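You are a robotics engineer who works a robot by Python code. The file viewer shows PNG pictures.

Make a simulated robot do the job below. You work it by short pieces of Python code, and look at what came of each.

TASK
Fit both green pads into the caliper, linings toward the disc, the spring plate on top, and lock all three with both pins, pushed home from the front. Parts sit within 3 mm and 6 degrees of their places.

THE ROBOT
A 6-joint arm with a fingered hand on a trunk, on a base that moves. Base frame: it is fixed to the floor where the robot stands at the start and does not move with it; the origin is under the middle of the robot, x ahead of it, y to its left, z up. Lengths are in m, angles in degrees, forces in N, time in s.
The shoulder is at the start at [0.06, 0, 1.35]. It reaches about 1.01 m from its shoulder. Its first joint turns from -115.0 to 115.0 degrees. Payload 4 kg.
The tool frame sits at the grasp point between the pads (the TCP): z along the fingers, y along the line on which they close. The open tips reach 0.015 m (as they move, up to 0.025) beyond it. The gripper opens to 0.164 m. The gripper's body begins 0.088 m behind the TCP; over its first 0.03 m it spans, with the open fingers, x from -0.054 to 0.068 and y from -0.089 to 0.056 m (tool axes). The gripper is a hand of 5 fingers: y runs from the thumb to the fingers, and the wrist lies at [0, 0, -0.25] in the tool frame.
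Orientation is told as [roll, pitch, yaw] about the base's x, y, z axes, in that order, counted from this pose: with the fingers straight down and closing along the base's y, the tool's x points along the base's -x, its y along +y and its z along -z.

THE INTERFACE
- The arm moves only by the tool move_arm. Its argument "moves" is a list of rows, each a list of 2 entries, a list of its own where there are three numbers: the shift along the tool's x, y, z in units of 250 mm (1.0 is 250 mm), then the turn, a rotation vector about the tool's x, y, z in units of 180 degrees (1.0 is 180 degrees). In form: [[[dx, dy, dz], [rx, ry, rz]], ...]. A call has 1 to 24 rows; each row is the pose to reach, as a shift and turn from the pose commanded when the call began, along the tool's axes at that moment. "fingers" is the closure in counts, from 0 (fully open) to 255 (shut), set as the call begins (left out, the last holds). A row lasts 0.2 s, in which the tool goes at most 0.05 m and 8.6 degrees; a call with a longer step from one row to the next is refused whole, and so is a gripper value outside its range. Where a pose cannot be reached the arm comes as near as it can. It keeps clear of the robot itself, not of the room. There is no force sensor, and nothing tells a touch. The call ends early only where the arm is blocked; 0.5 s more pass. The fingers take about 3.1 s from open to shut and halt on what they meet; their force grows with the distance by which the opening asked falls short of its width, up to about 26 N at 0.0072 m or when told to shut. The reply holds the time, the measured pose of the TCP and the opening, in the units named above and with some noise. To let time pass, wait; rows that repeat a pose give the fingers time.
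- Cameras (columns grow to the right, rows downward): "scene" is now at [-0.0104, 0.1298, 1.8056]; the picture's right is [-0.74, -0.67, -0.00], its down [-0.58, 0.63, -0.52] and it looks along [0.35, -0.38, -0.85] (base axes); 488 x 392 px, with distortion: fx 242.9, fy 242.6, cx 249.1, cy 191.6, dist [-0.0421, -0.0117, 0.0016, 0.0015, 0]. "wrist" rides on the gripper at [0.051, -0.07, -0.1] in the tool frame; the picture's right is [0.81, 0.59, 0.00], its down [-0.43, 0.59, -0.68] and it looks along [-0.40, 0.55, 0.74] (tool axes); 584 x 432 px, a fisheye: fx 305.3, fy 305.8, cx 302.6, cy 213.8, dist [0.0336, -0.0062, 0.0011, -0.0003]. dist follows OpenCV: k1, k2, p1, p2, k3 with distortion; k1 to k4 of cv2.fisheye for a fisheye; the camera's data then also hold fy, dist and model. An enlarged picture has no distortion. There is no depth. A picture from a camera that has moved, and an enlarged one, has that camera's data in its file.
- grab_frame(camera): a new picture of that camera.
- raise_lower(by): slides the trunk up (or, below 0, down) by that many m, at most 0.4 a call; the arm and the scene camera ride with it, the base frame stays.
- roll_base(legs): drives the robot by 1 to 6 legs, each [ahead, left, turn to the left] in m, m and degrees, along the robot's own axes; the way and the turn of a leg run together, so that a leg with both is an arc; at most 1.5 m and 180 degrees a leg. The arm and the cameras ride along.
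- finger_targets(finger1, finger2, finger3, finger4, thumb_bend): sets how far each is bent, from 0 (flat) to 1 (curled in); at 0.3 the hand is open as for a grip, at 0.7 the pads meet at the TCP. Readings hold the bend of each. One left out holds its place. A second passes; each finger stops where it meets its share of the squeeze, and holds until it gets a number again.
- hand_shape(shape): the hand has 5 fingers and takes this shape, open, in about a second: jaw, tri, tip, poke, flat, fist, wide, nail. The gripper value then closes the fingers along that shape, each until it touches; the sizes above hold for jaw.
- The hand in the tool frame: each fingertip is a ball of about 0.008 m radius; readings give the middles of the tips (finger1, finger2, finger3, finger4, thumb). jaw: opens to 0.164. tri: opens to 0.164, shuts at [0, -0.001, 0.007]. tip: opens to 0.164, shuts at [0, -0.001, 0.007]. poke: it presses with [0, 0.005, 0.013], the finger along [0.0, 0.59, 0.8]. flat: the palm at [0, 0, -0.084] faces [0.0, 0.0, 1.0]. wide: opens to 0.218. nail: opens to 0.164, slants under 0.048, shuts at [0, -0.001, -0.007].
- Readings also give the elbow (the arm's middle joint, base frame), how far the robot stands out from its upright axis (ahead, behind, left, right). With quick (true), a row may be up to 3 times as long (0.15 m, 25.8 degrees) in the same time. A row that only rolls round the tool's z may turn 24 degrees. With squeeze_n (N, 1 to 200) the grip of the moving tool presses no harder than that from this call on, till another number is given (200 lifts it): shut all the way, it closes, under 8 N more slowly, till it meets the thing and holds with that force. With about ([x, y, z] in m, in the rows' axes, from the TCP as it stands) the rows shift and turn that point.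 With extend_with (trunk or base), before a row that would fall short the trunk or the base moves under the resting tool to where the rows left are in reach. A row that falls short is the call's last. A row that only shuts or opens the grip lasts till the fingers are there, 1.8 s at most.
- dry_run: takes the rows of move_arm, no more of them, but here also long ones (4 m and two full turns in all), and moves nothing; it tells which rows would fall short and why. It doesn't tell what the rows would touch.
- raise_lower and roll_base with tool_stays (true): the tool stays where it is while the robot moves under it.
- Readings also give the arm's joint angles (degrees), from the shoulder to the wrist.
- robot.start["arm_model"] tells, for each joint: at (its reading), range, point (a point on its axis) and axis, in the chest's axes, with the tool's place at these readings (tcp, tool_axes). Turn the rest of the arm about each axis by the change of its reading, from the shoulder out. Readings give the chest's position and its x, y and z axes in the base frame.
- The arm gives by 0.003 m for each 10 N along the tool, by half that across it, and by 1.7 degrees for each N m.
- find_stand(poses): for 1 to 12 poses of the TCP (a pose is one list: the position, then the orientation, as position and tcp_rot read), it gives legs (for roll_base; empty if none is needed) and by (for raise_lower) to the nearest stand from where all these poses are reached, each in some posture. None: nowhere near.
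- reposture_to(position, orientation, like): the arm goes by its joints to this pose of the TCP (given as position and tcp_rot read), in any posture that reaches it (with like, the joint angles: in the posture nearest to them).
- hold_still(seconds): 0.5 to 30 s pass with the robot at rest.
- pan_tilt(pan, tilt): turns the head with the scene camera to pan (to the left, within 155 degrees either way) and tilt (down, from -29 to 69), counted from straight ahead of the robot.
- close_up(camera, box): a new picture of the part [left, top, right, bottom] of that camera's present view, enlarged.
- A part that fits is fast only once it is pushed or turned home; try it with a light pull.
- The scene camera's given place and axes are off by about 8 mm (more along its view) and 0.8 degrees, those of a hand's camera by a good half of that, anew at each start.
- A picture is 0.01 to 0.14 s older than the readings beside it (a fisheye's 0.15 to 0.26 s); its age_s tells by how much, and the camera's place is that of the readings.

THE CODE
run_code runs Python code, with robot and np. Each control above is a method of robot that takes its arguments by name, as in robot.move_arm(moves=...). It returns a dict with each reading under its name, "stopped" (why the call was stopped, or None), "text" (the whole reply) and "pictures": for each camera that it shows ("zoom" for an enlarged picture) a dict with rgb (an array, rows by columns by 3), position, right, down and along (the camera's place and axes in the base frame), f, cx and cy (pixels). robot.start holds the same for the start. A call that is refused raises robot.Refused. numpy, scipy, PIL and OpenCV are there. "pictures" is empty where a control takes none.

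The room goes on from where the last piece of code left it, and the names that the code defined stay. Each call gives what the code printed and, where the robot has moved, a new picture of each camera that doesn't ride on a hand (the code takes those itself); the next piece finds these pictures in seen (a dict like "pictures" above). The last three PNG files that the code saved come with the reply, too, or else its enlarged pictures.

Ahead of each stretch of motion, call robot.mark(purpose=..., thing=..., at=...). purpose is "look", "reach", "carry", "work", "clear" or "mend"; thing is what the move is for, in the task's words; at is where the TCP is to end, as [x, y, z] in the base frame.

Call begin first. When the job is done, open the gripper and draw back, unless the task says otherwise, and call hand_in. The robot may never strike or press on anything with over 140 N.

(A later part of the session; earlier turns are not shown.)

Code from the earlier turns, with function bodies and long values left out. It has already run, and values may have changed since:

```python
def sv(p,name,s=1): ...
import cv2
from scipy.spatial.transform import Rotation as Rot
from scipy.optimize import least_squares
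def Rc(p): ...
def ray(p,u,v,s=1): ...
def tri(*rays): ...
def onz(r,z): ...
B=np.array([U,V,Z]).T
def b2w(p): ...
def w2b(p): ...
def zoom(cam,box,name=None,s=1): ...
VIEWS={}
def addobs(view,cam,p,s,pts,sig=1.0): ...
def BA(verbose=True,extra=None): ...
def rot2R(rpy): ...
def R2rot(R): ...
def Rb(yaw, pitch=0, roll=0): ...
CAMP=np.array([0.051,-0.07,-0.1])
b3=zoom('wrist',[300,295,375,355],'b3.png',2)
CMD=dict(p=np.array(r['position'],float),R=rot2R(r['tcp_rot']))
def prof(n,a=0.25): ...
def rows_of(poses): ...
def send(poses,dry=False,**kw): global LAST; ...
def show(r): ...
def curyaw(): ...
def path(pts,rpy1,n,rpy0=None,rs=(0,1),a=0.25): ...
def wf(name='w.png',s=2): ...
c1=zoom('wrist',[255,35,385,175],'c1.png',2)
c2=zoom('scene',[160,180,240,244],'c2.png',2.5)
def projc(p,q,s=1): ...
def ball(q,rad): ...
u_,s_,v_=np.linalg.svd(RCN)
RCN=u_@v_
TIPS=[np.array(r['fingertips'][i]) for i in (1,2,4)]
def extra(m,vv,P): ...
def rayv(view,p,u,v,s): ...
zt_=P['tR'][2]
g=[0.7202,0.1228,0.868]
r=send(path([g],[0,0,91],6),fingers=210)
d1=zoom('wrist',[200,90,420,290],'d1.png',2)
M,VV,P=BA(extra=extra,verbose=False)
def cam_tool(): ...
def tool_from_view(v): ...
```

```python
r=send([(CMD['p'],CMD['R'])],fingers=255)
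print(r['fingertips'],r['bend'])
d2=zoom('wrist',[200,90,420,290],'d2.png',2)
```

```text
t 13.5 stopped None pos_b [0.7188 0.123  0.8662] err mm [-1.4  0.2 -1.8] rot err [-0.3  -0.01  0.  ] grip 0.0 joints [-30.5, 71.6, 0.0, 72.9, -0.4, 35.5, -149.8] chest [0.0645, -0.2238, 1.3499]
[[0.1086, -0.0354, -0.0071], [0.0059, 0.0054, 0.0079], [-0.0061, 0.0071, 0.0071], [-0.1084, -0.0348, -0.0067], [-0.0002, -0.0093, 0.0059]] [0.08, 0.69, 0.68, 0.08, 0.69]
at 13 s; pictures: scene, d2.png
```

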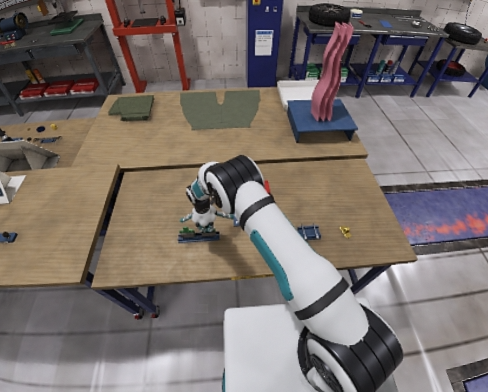

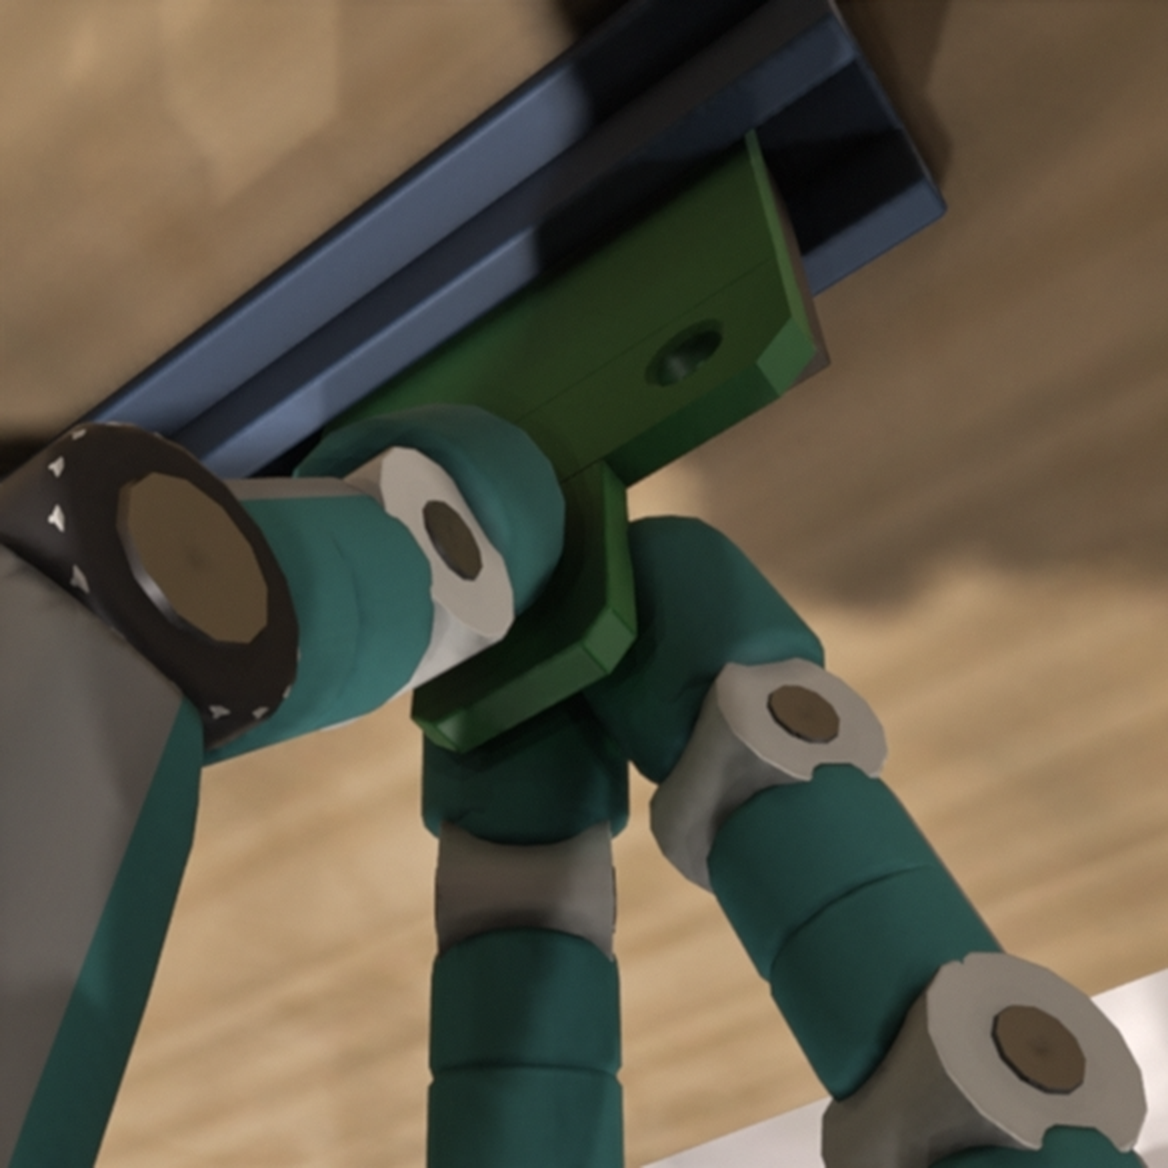

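```python
robot.mark(purpose='carry',thing='front green pad',at=[float(x) for x in b2w([0.803,-0.098,1.025])])
r=send(path([[0.7202,0.1228,0.93],[0.7202,0.1228,0.97],[0.725,0.105,1.0]],[0,0,60],10,rs=(0.35,1)))
print(r['fingertips'],r['bend'])
w4=wf()
d3=zoom('wrist',[200,70,420,290],'d3.png',2)
d4=zoom('scene',[165,160,245,224],'d4.png',2.5)
```

```text
t 15.8 stopped None pos_b [0.7249 0.1053 0.9978] err mm [-0.1  0.3 -2.2] rot err [0. 0. 0.] grip 0.0004 joints [-28.7, 54.2, 0.0, 83.7, 0.1, 42.0, -121.0] chest [0.0644, -0.224, 1.35]
[[0.0892, -0.0287, 0.0052], [0.0046, 0.0065, 0.008], [-0.0063, 0.0066, 0.0069], [-0.0894, -0.0294, 0.0043], [-0.0001, -0.0071, 0.0064]] [0.27, 0.69, 0.69, 0.27, 0.69]
at 16 s; pictures: scene, w.png, d3.png, d4.png
```

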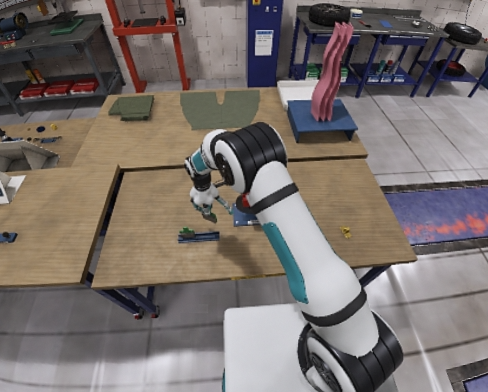

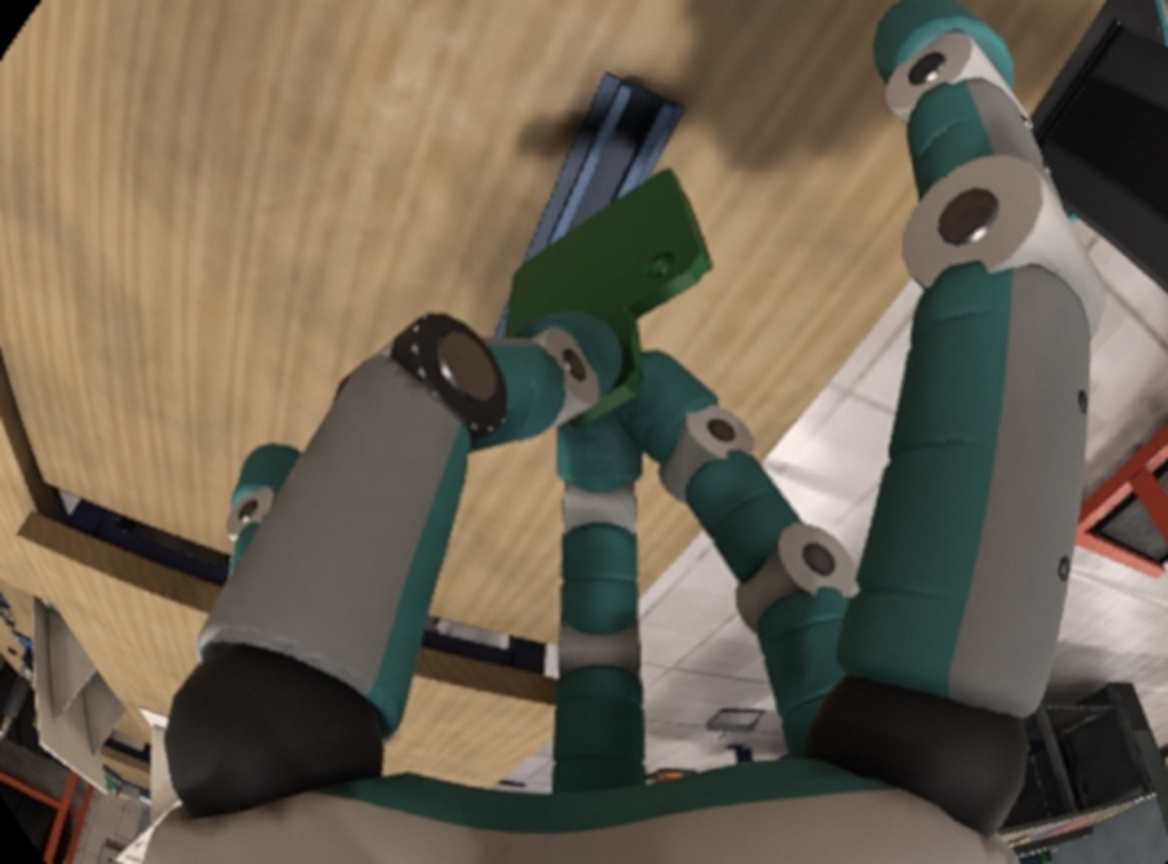

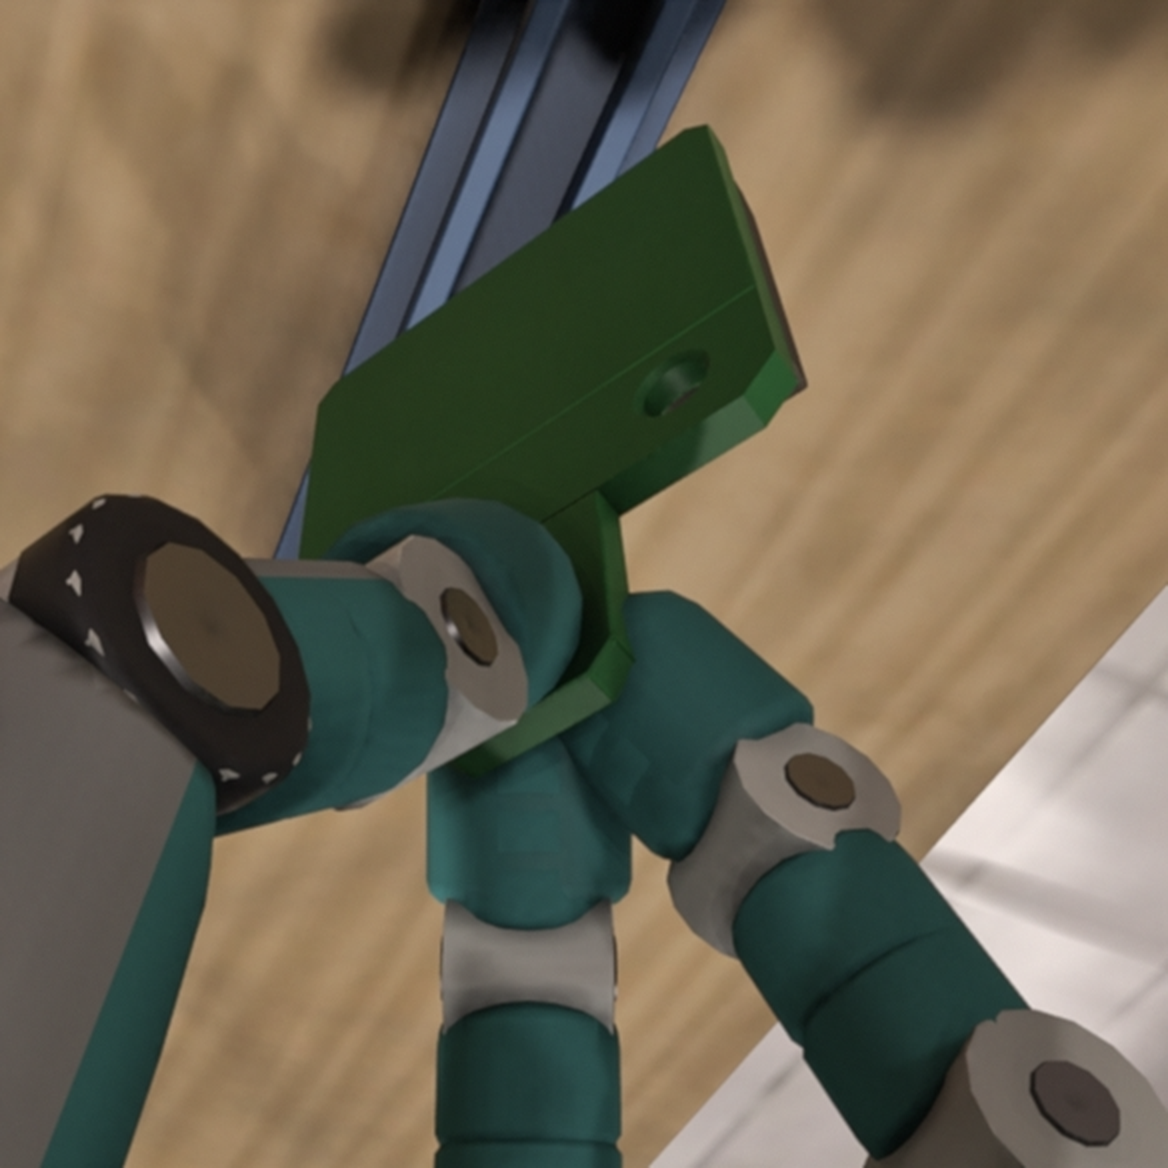

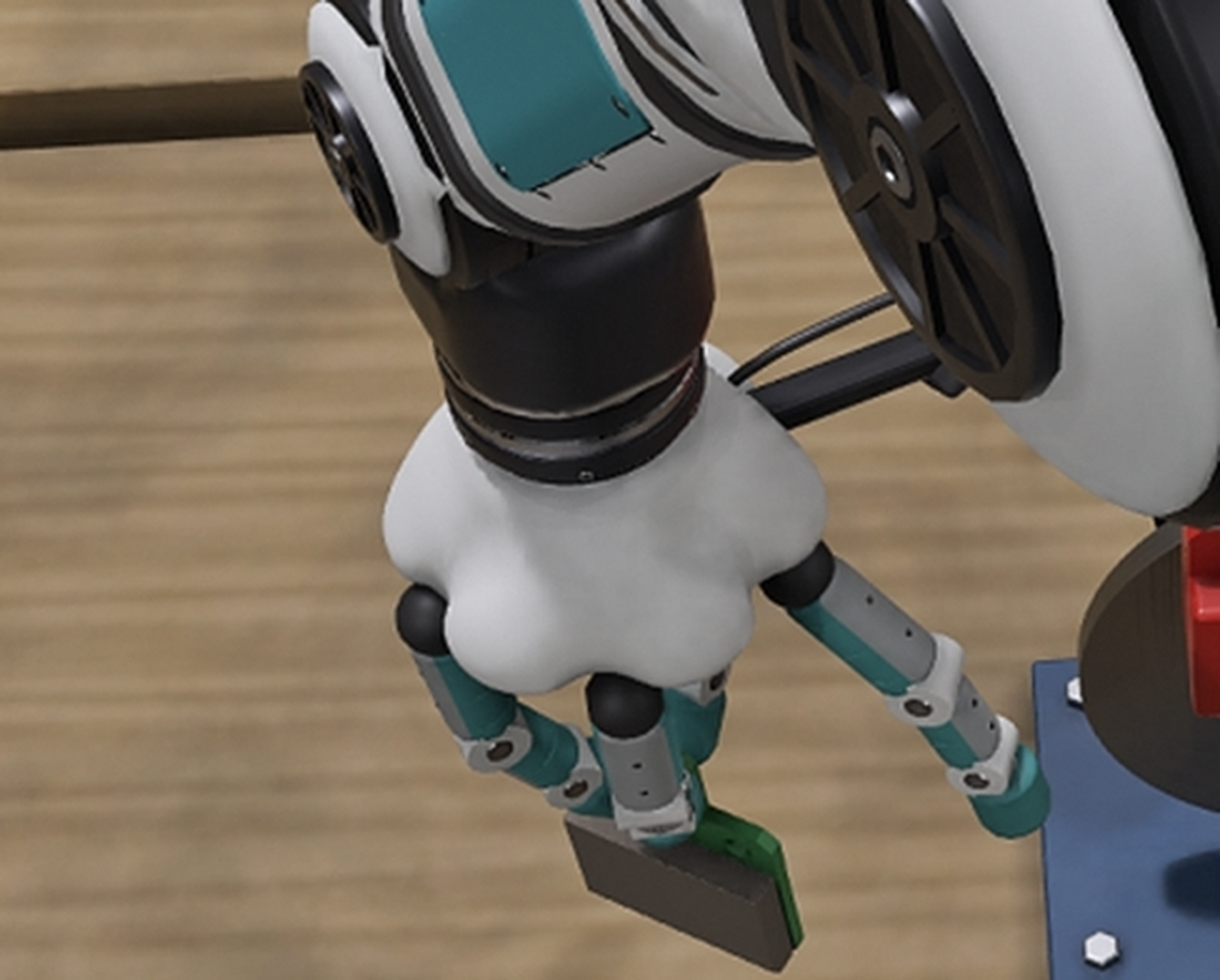

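```python
# pad frame = tool-like axes: x along width, y from back face to lining, z DOWN from the tab's top
def padmodel(H=0.0875,W=0.032):
    return dict(q1=(-.008,0,0),q2=(.008,0,0),q3=(.008,.004,0),q4=(-.008,.004,0),q5=(-.011,0,.003),q6=(.011,0,.003),q7=(.011,0,.026),q8=(-.011,0,.026),
      q9=(W-.004,0,.026),q10=(W,0,.030),q11=(W-.004,.004,.026),q12=(.021,0,.035),q13=(W-.001,.014,.046),
      br1=(W,0,H-.004),br2=(W-.004,0,H),bl2=(-W+.004,0,H),bl1=(-W,0,H-.004),ql9=(-W+.004,0,.026),ql10=(-W,0,.030),ql11=(-W+.004,.004,.026),hl=(-.021,0,.035))
def tray(p,u,v,s):
    o,d=ray(p,u,v,s); cp,cR=cam_tool(); return cp,cR@Rc(p).T@d
def pnp(obs,model,x0,free=()):
    def res(x):
        R=Rot.from_rotvec(x[3:6]).as_matrix(); md=model(*x[6:]); out=[]
        for n,(o,d) in obs:
            q=x[:3]+R@np.array(md[n])-o; out.append((q/np.linalg.norm(q)-d)*np.linalg.norm(q)*1e3)
        return np.concatenate(out)
    s=least_squares(res,np.r_[x0,free],x_scale=1e-3)
    print('pos mm',s.x[:3]*1e3,'rot deg',np.degrees(s.x[3:6]),'free',s.x[6:],'rms mm',np.sqrt(np.mean(s.fun**2)*3).round(3),np.round(np.linalg.norm(s.fun.reshape(-1,3),axis=1),2))
    return s.x
def ob(p,s,pts): return [(n,tray(p,u,v,s)) for n,(u,v) in pts.items()]
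x=pnp(ob(d1,2,dict(q1=(440,722),q2=(586,644),q3=(610,675),q4=(465,754),q5=(416,717),q6=(613,604),q7=(606,461),q8=(428,566),q9=(757,367),q10=(792,315),q11=(780,398),q12=(686,355),q13=(828,361),ql9=(305,640),ql10=(280,636),ql11=(330,667))),padmodel,np.zeros(6))
x=pnp(ob(d3,2,dict(q2=(591,672),q3=(612,702),q7=(595,491),q9=(745,396),q10=(774,350),q11=(766,428),q12=(674,384),q13=(807,385),q6=(617,636),br1=(709,125),br2=(686,129),bl2=(337,380),bl1=(319,407))),padmodel,np.zeros(6),free=[0.0875])
x=pnp(ob(d3,2,dict(q2=(591,672),q3=(612,702),q7=(595,491),q9=(745,396),q10=(774,350),q11=(766,428),q12=(674,384),q13=(807,385),q6=(617,636),br1=(709,125),br2=(686,129),bl2=(337,380),bl1=(319,407))),padmodel,np.zeros(6))
```

```text
pos mm [-0.2063 -3.8136 -5.0716] rot deg [-0.4527 -0.3349  0.0537] free [] rms mm 0.305 [0.33 0.12 0.33 0.24 0.24 0.11 0.19 0.11 0.15 0.66 0.05 0.38 0.58 0.28 0.15 0.18]
pos mm [ 0.712  -4.7831 -3.1783] rot deg [ 2.8478 -0.2773  0.0093] free [0.0894] rms mm 0.481 [0.49 0.06 0.31 0.16 0.36 0.26 0.28 0.81 0.37 0.24 1.01 0.63 0.3 ]
pos mm [ 0.2704 -3.9735 -2.0676] rot deg [3.6046 0.1534 0.0137] free [] rms mm 0.5 [0.48 0.09 0.39 0.1  0.31 0.22 0.2  1.02 0.36 0.42 0.92 0.57 0.38]
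at 16 s; pictures: none, as the robot has not moved
```

```python
def padm(t):
    tw,tc,th_,T,W,c,hh,LT,lt,LW,H,cb=t
    d=dict(q1=(-tw+tc,0,0),q2=(tw-tc,0,0),q3=(tw-tc,T,0),q4=(-tw+tc,T,0),q5=(-tw,0,tc),q6=(tw,0,tc),q6f=(tw,T,tc),q5f=(-tw,T,tc),q7=(tw,0,th_),q8=(-tw,0,th_),q7f=(tw,T,th_),q8f=(-tw,T,th_),
      q9=(W-c,0,th_),q10=(W,0,th_+c),q10f=(W,T,th_+c),q11=(W-c,T,th_),q12=(.021,0,hh),q13=(LW,LT,lt),ql13=(-LW,LT,lt),q14=(LW,T,lt),ql14=(-LW,T,lt),
      br1=(W,0,H-cb),br2=(W-cb,0,H),bl2=(-W+cb,0,H),bl1=(-W,0,H-cb),ql9=(-W+c,0,th_),ql10=(-W,0,th_+c),ql10f=(-W,T,th_+c),ql11=(-W+c,T,th_),hl=(-.021,0,hh),hrf=(.021,T,hh),hlf=(-.021,T,hh),
      lbr=(LW,LT,H-.001),lbl=(-LW,LT,H-.001))
    return {k:np.array(v) for k,v in d.items()}
t0=np.array([.011,.003,.026,.004,.032,.004,.035,.014,.046,.031,.0875,.004])
def camray(p,u,v,s):
    o,d=ray(p,u,v,s); return Rc(p).T@d
sets=[]
def S_(p,s,pts,w): sets.append(([(n,camray(p,u,v,s)) for n,(u,v) in pts.items()],w))
S_(c1,2,dict(q1=(375,1018),q2=(532,915),q3=(556,953),q4=(402,1055),q5=(344,1021),q6=(559,878),q6f=(586,911),q7=(549,750),q8=(352,883),q9=(716,630),q10=(753,577),q11=(741,670),q12=(636,635),q13=(803,652),ql13=(289,1004)),1)
S_(d1,2,dict(q1=(440,722),q2=(586,644),q3=(610,675),q4=(465,754),q5=(416,717),q6=(613,604),q6f=(637,635),q7=(606,461),q8=(428,566),q9=(757,367),q10=(792,315),q11=(780,398),q12=(686,355),q13=(828,361),ql9=(305,640),ql10=(280,636),ql11=(330,667)),1)
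S_(d3,2,dict(q2=(591,672),q3=(612,702),q7=(595,491),q9=(745,396),q10=(774,350),q11=(766,428),q12=(674,384),q13=(807,385),q6=(617,636),br1=(709,125),br2=(686,129),bl2=(337,380),bl1=(319,407)),1)
S_(b3,2,dict(hrf=(394,617),hlf=(498,686),q13=(402,552),ql13=(553,655),q14=(371,565),q2=(420,797),q1=(465,828),q4=(480,820),q10=(352,626)),.4)
def fitall():
    cp,cR=cam_tool()
    init=[]
    for v,Rpad,pp in (('w2',Rb(91),P['tR']),('w3',Rb(91),P['tR']),None,('w1',Rb(91),P['tR'])) if False else []: pass
    def wv(v):
        O,R=VV[v]; return np.r_[R.T@(P['tR']+b2w([.002,0,0])-O),Rot.from_matrix(R.T@Rb(91)).as_rotvec()]
    init=[wv('w2'),wv('w3'),wv('w3'),wv('w1')]
    def res(x):
        md=padm(x[:12]);out=[(x[:12]-t0)/.003*0.3]
        for i,(pts,w) in enumerate(sets):
            e=x[12+6*i:18+6*i];R=Rot.from_rotvec(e[3:]).as_matrix()
            for n,d in pts:
                q=e[:3]+R@md[n]; out.append(w*(q/np.linalg.norm(q)-d)*np.linalg.norm(q)*1e3)
            if i!=2:
                out.append((e[:3]-init[i][:3])/.003*.3); out.append((Rot.from_rotvec(e[3:])*Rot.from_rotvec(init[i][3:]).inv()).as_rotvec()/np.radians(.7)*.3)
        return np.concatenate(out)
    s=least_squares(res,np.r_[t0,np.ravel(init)],x_scale=1e-3)
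    print(dict(zip('tw,tc,th_,T,W,c,hh,LT,lt,LW,H,cb'.split(','),np.round(s.x[:12]*1e3,1))),np.sqrt(np.mean(s.fun**2)*3))
    for i in (1,2):
        e=s.x[12+6*i:18+6*i]; print(i,(cp+cR@e[:3])*1e3,np.degrees(Rot.from_matrix(cR@Rot.from_rotvec(e[3:]).as_matrix()).as_rotvec()))
    return s.x[:12]
tp=fitall()
```

```text
{'tw': np.float64(10.9), 'tc': np.float64(3.0), 'th_': np.float64(25.9), 'T': np.float64(4.1), 'W': np.float64(32.4), 'c': np.float64(4.4), 'hh': np.float64(35.4), 'LT': np.float64(13.5), 'lt': np.float64(43.3), 'LW': np.float64(30.9), 'H': np.float64(87.7), 'cb': np.float64(3.2)} 0.18731621100187862
1 [-0.3747 -3.6024 -4.817 ] [-0.0308 -0.1281 -0.1698]
2 [-0.394  -2.3965  0.3663] [ 4.0302  0.1415 -0.3615]
at 16 s; pictures: none, as the robot has not moved
```

```python
r=robot.hold_still(seconds=0.5); show(r); print(r['fingertips'],r['bend'])
d5=zoom('wrist',[200,70,420,290],'d5.png',2)
a=cv2.cvtColor(d3['rgb'],cv2.COLOR_RGB2GRAY);b=cv2.cvtColor(d5['rgb'],cv2.COLOR_RGB2GRAY)
pts=np.float32([(591,672),(612,702),(595,491),(745,396),(766,428),(674,384),(807,385),(709,125),(319,407)])/2
q,st_,e=cv2.calcOpticalFlowPyrLK(a,b,pts.reshape(-1,1,2),None,winSize=(15,15)); print((q[:,0]-pts)*2)
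```

```text
t 16.3 stopped None pos_b [0.725  0.1056 0.9977] err mm [ 0.   0.6 -2.3] rot err [-0.05 -0.09  0.1 ] grip 0.0004 joints [-28.7, 54.2, 0.0, 83.6, 0.1, 42.0, -121.1] chest [0.0645, -0.2239, 1.35]
[[0.0892, -0.0287, 0.0052], [0.0046, 0.0065, 0.008], [-0.0063, 0.0066, 0.0069], [-0.0894, -0.0294, 0.0043], [-0.0001, -0.0071, 0.0064]] [0.27, 0.69, 0.69, 0.27, 0.69]
[[-0.126   0.1101]
 [-1.0058  0.012 ]
 [-0.6735  0.2983]
 [-0.5904  0.4002]
 [-0.325   0.2216]
 [-0.6715  0.432 ]
 [-0.3228  0.3483]
 [-0.5046  0.7742]
 [-0.4032  1.0407]]
at 16 s; pictures: scene, d5.png
```

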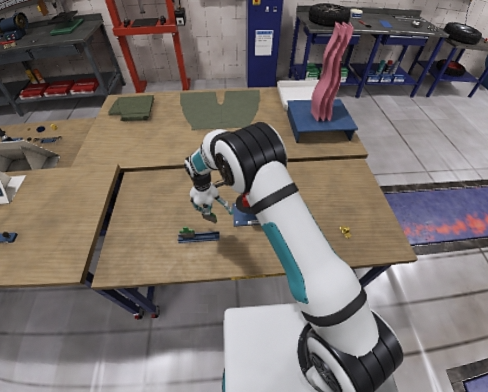

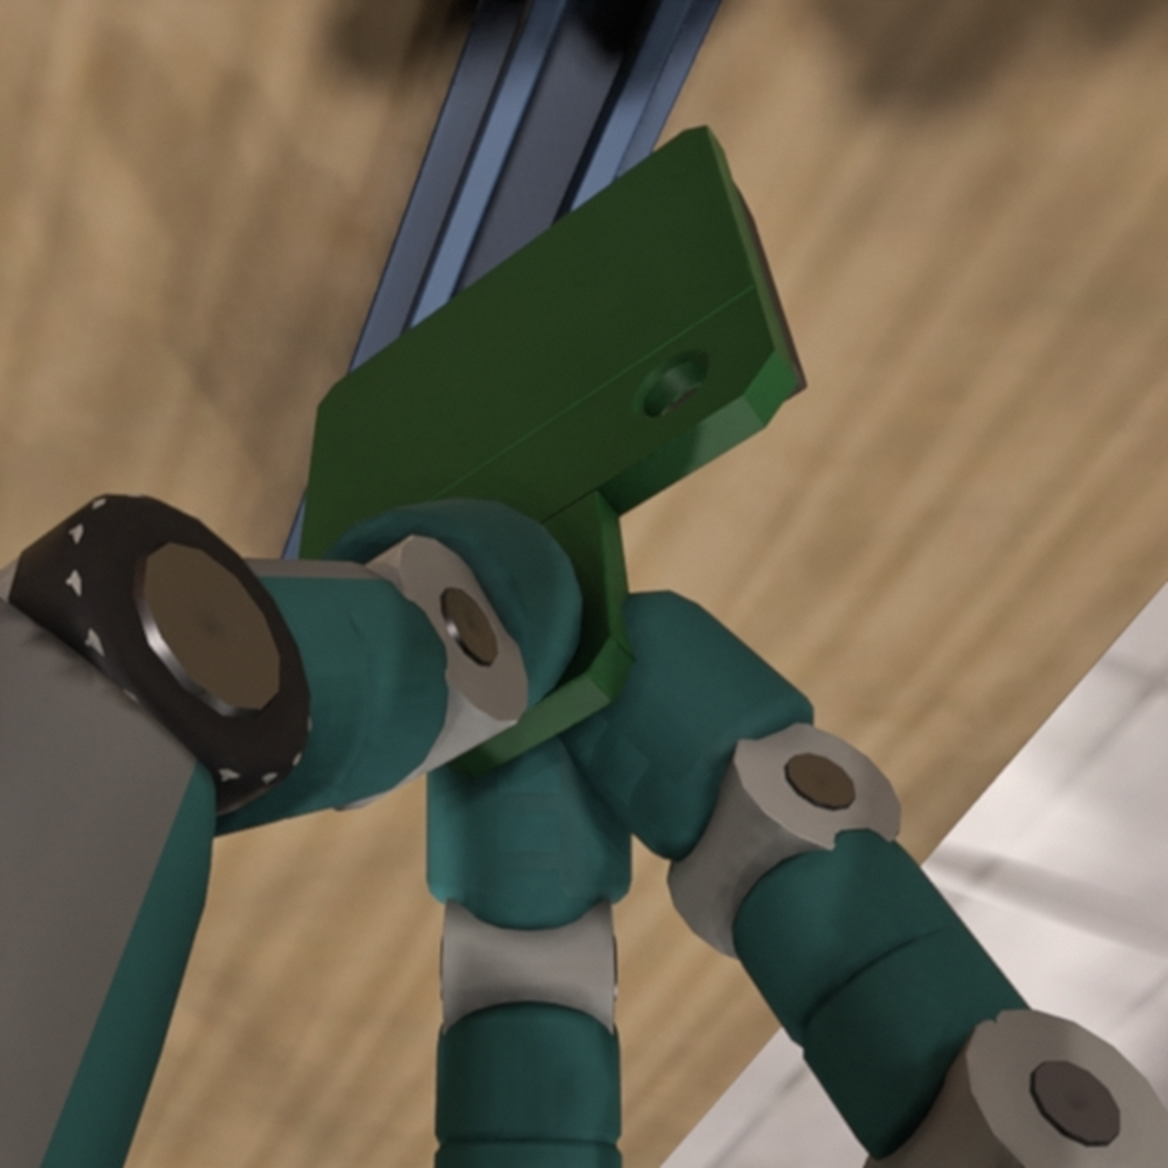

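```python
r=send(path([[0.735,0.07,1.13],[0.808,-0.0975,1.17],[0.808,-0.0975,1.112]],[4,0,-88.9],22,a=0.2))
print(r['fingertips'],r['bend'])
w5=wf()
e1=zoom('wrist',[200,20,440,290],'e1.png',2)
e2=zoom('scene',[215,150,295,214],'e2.png',2.5)
```

```text
t 21.1 stopped None pos_b [ 0.8089 -0.0986  1.1118] err mm [ 0.9 -1.1 -0.2] rot err [-0.2 -0.2  0. ] grip 0.0 joints [-8.7, 42.1, 0.0, 86.7, -0.9, 46.9, 8.5] chest [0.0652, -0.2239, 1.3492]
[[0.0892, -0.0287, 0.0052], [0.0046, 0.0065, 0.008], [-0.0063, 0.0066, 0.0069], [-0.0894, -0.0294, 0.0043], [-0.0001, -0.0071, 0.0064]] [0.27, 0.69, 0.69, 0.27, 0.69]
at 21 s; pictures: scene, w.png, e1.png, e2.png
```

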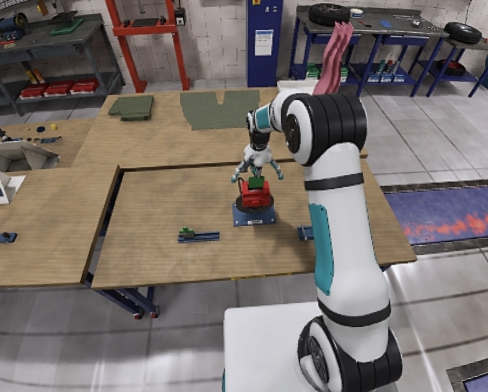

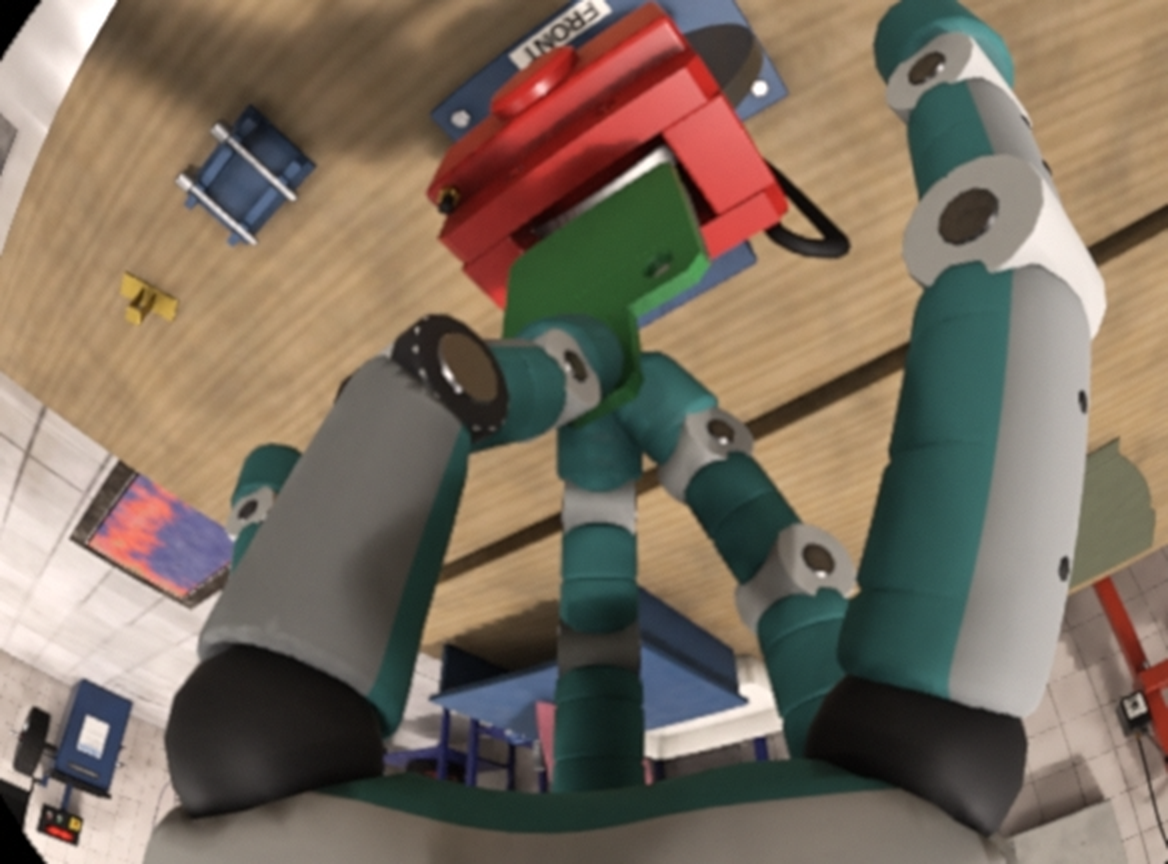

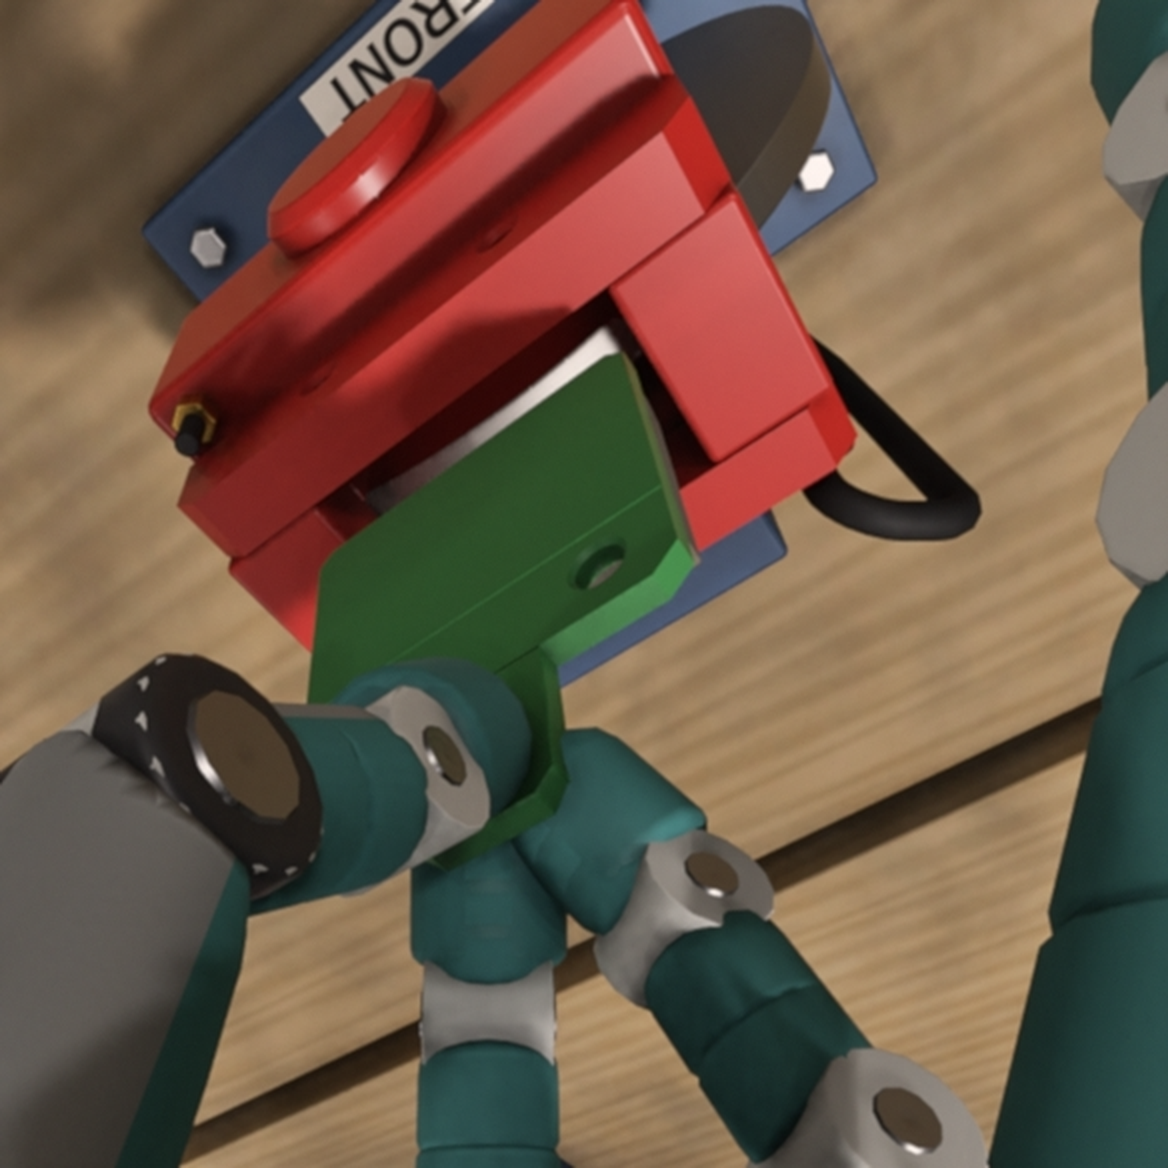

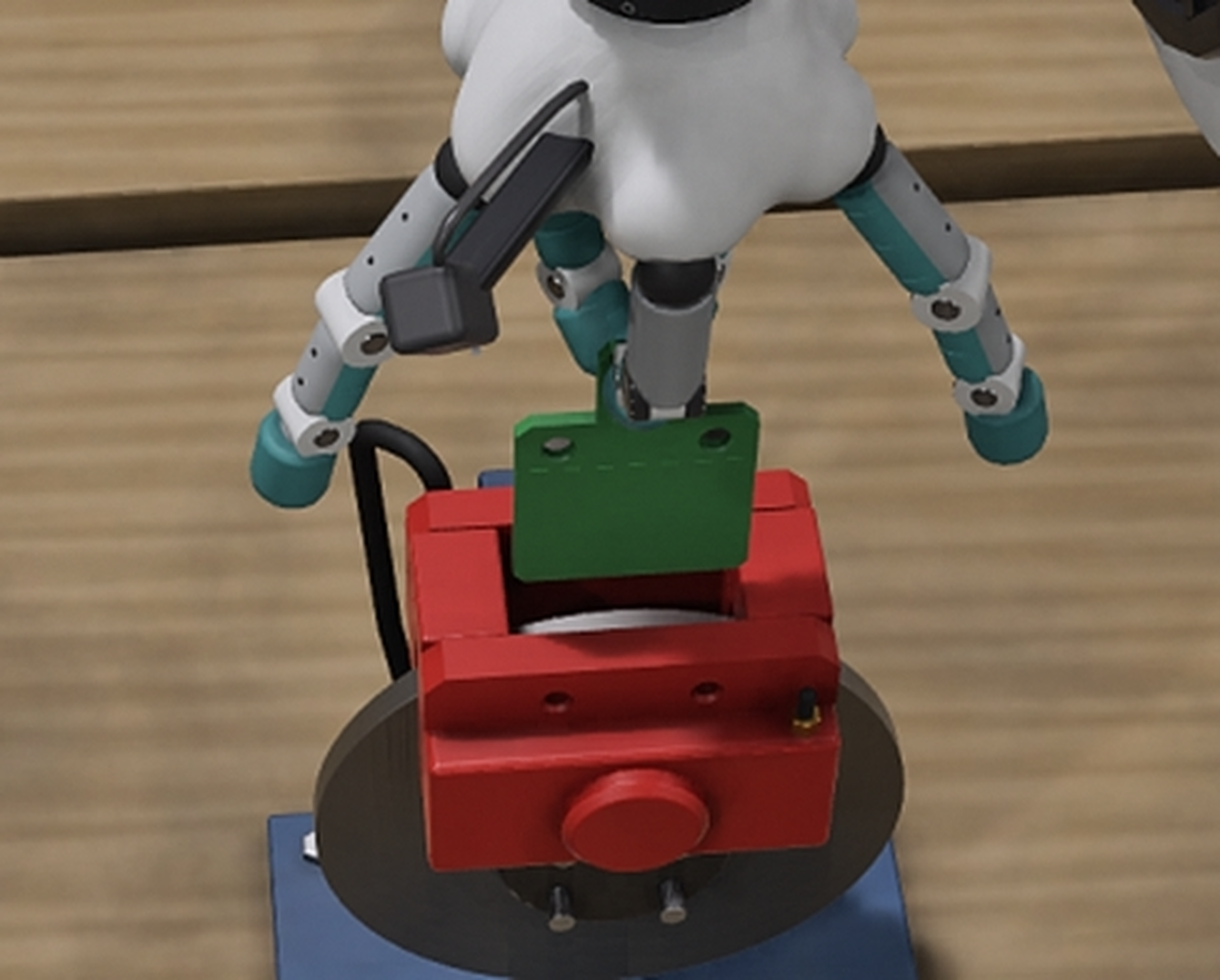

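```python
e3=zoom('wrist',[290,20,400,130],'e3.png',2)
e4=zoom('wrist',[210,70,300,160],'e4.png',2)
e5=zoom('scene',[235,168,275,200],'e5.png',2.5)
e6=zoom('wrist',[50,45,165,170])
```

```text
at 21 s; pictures: e3.png, e4.png, e5.png
```

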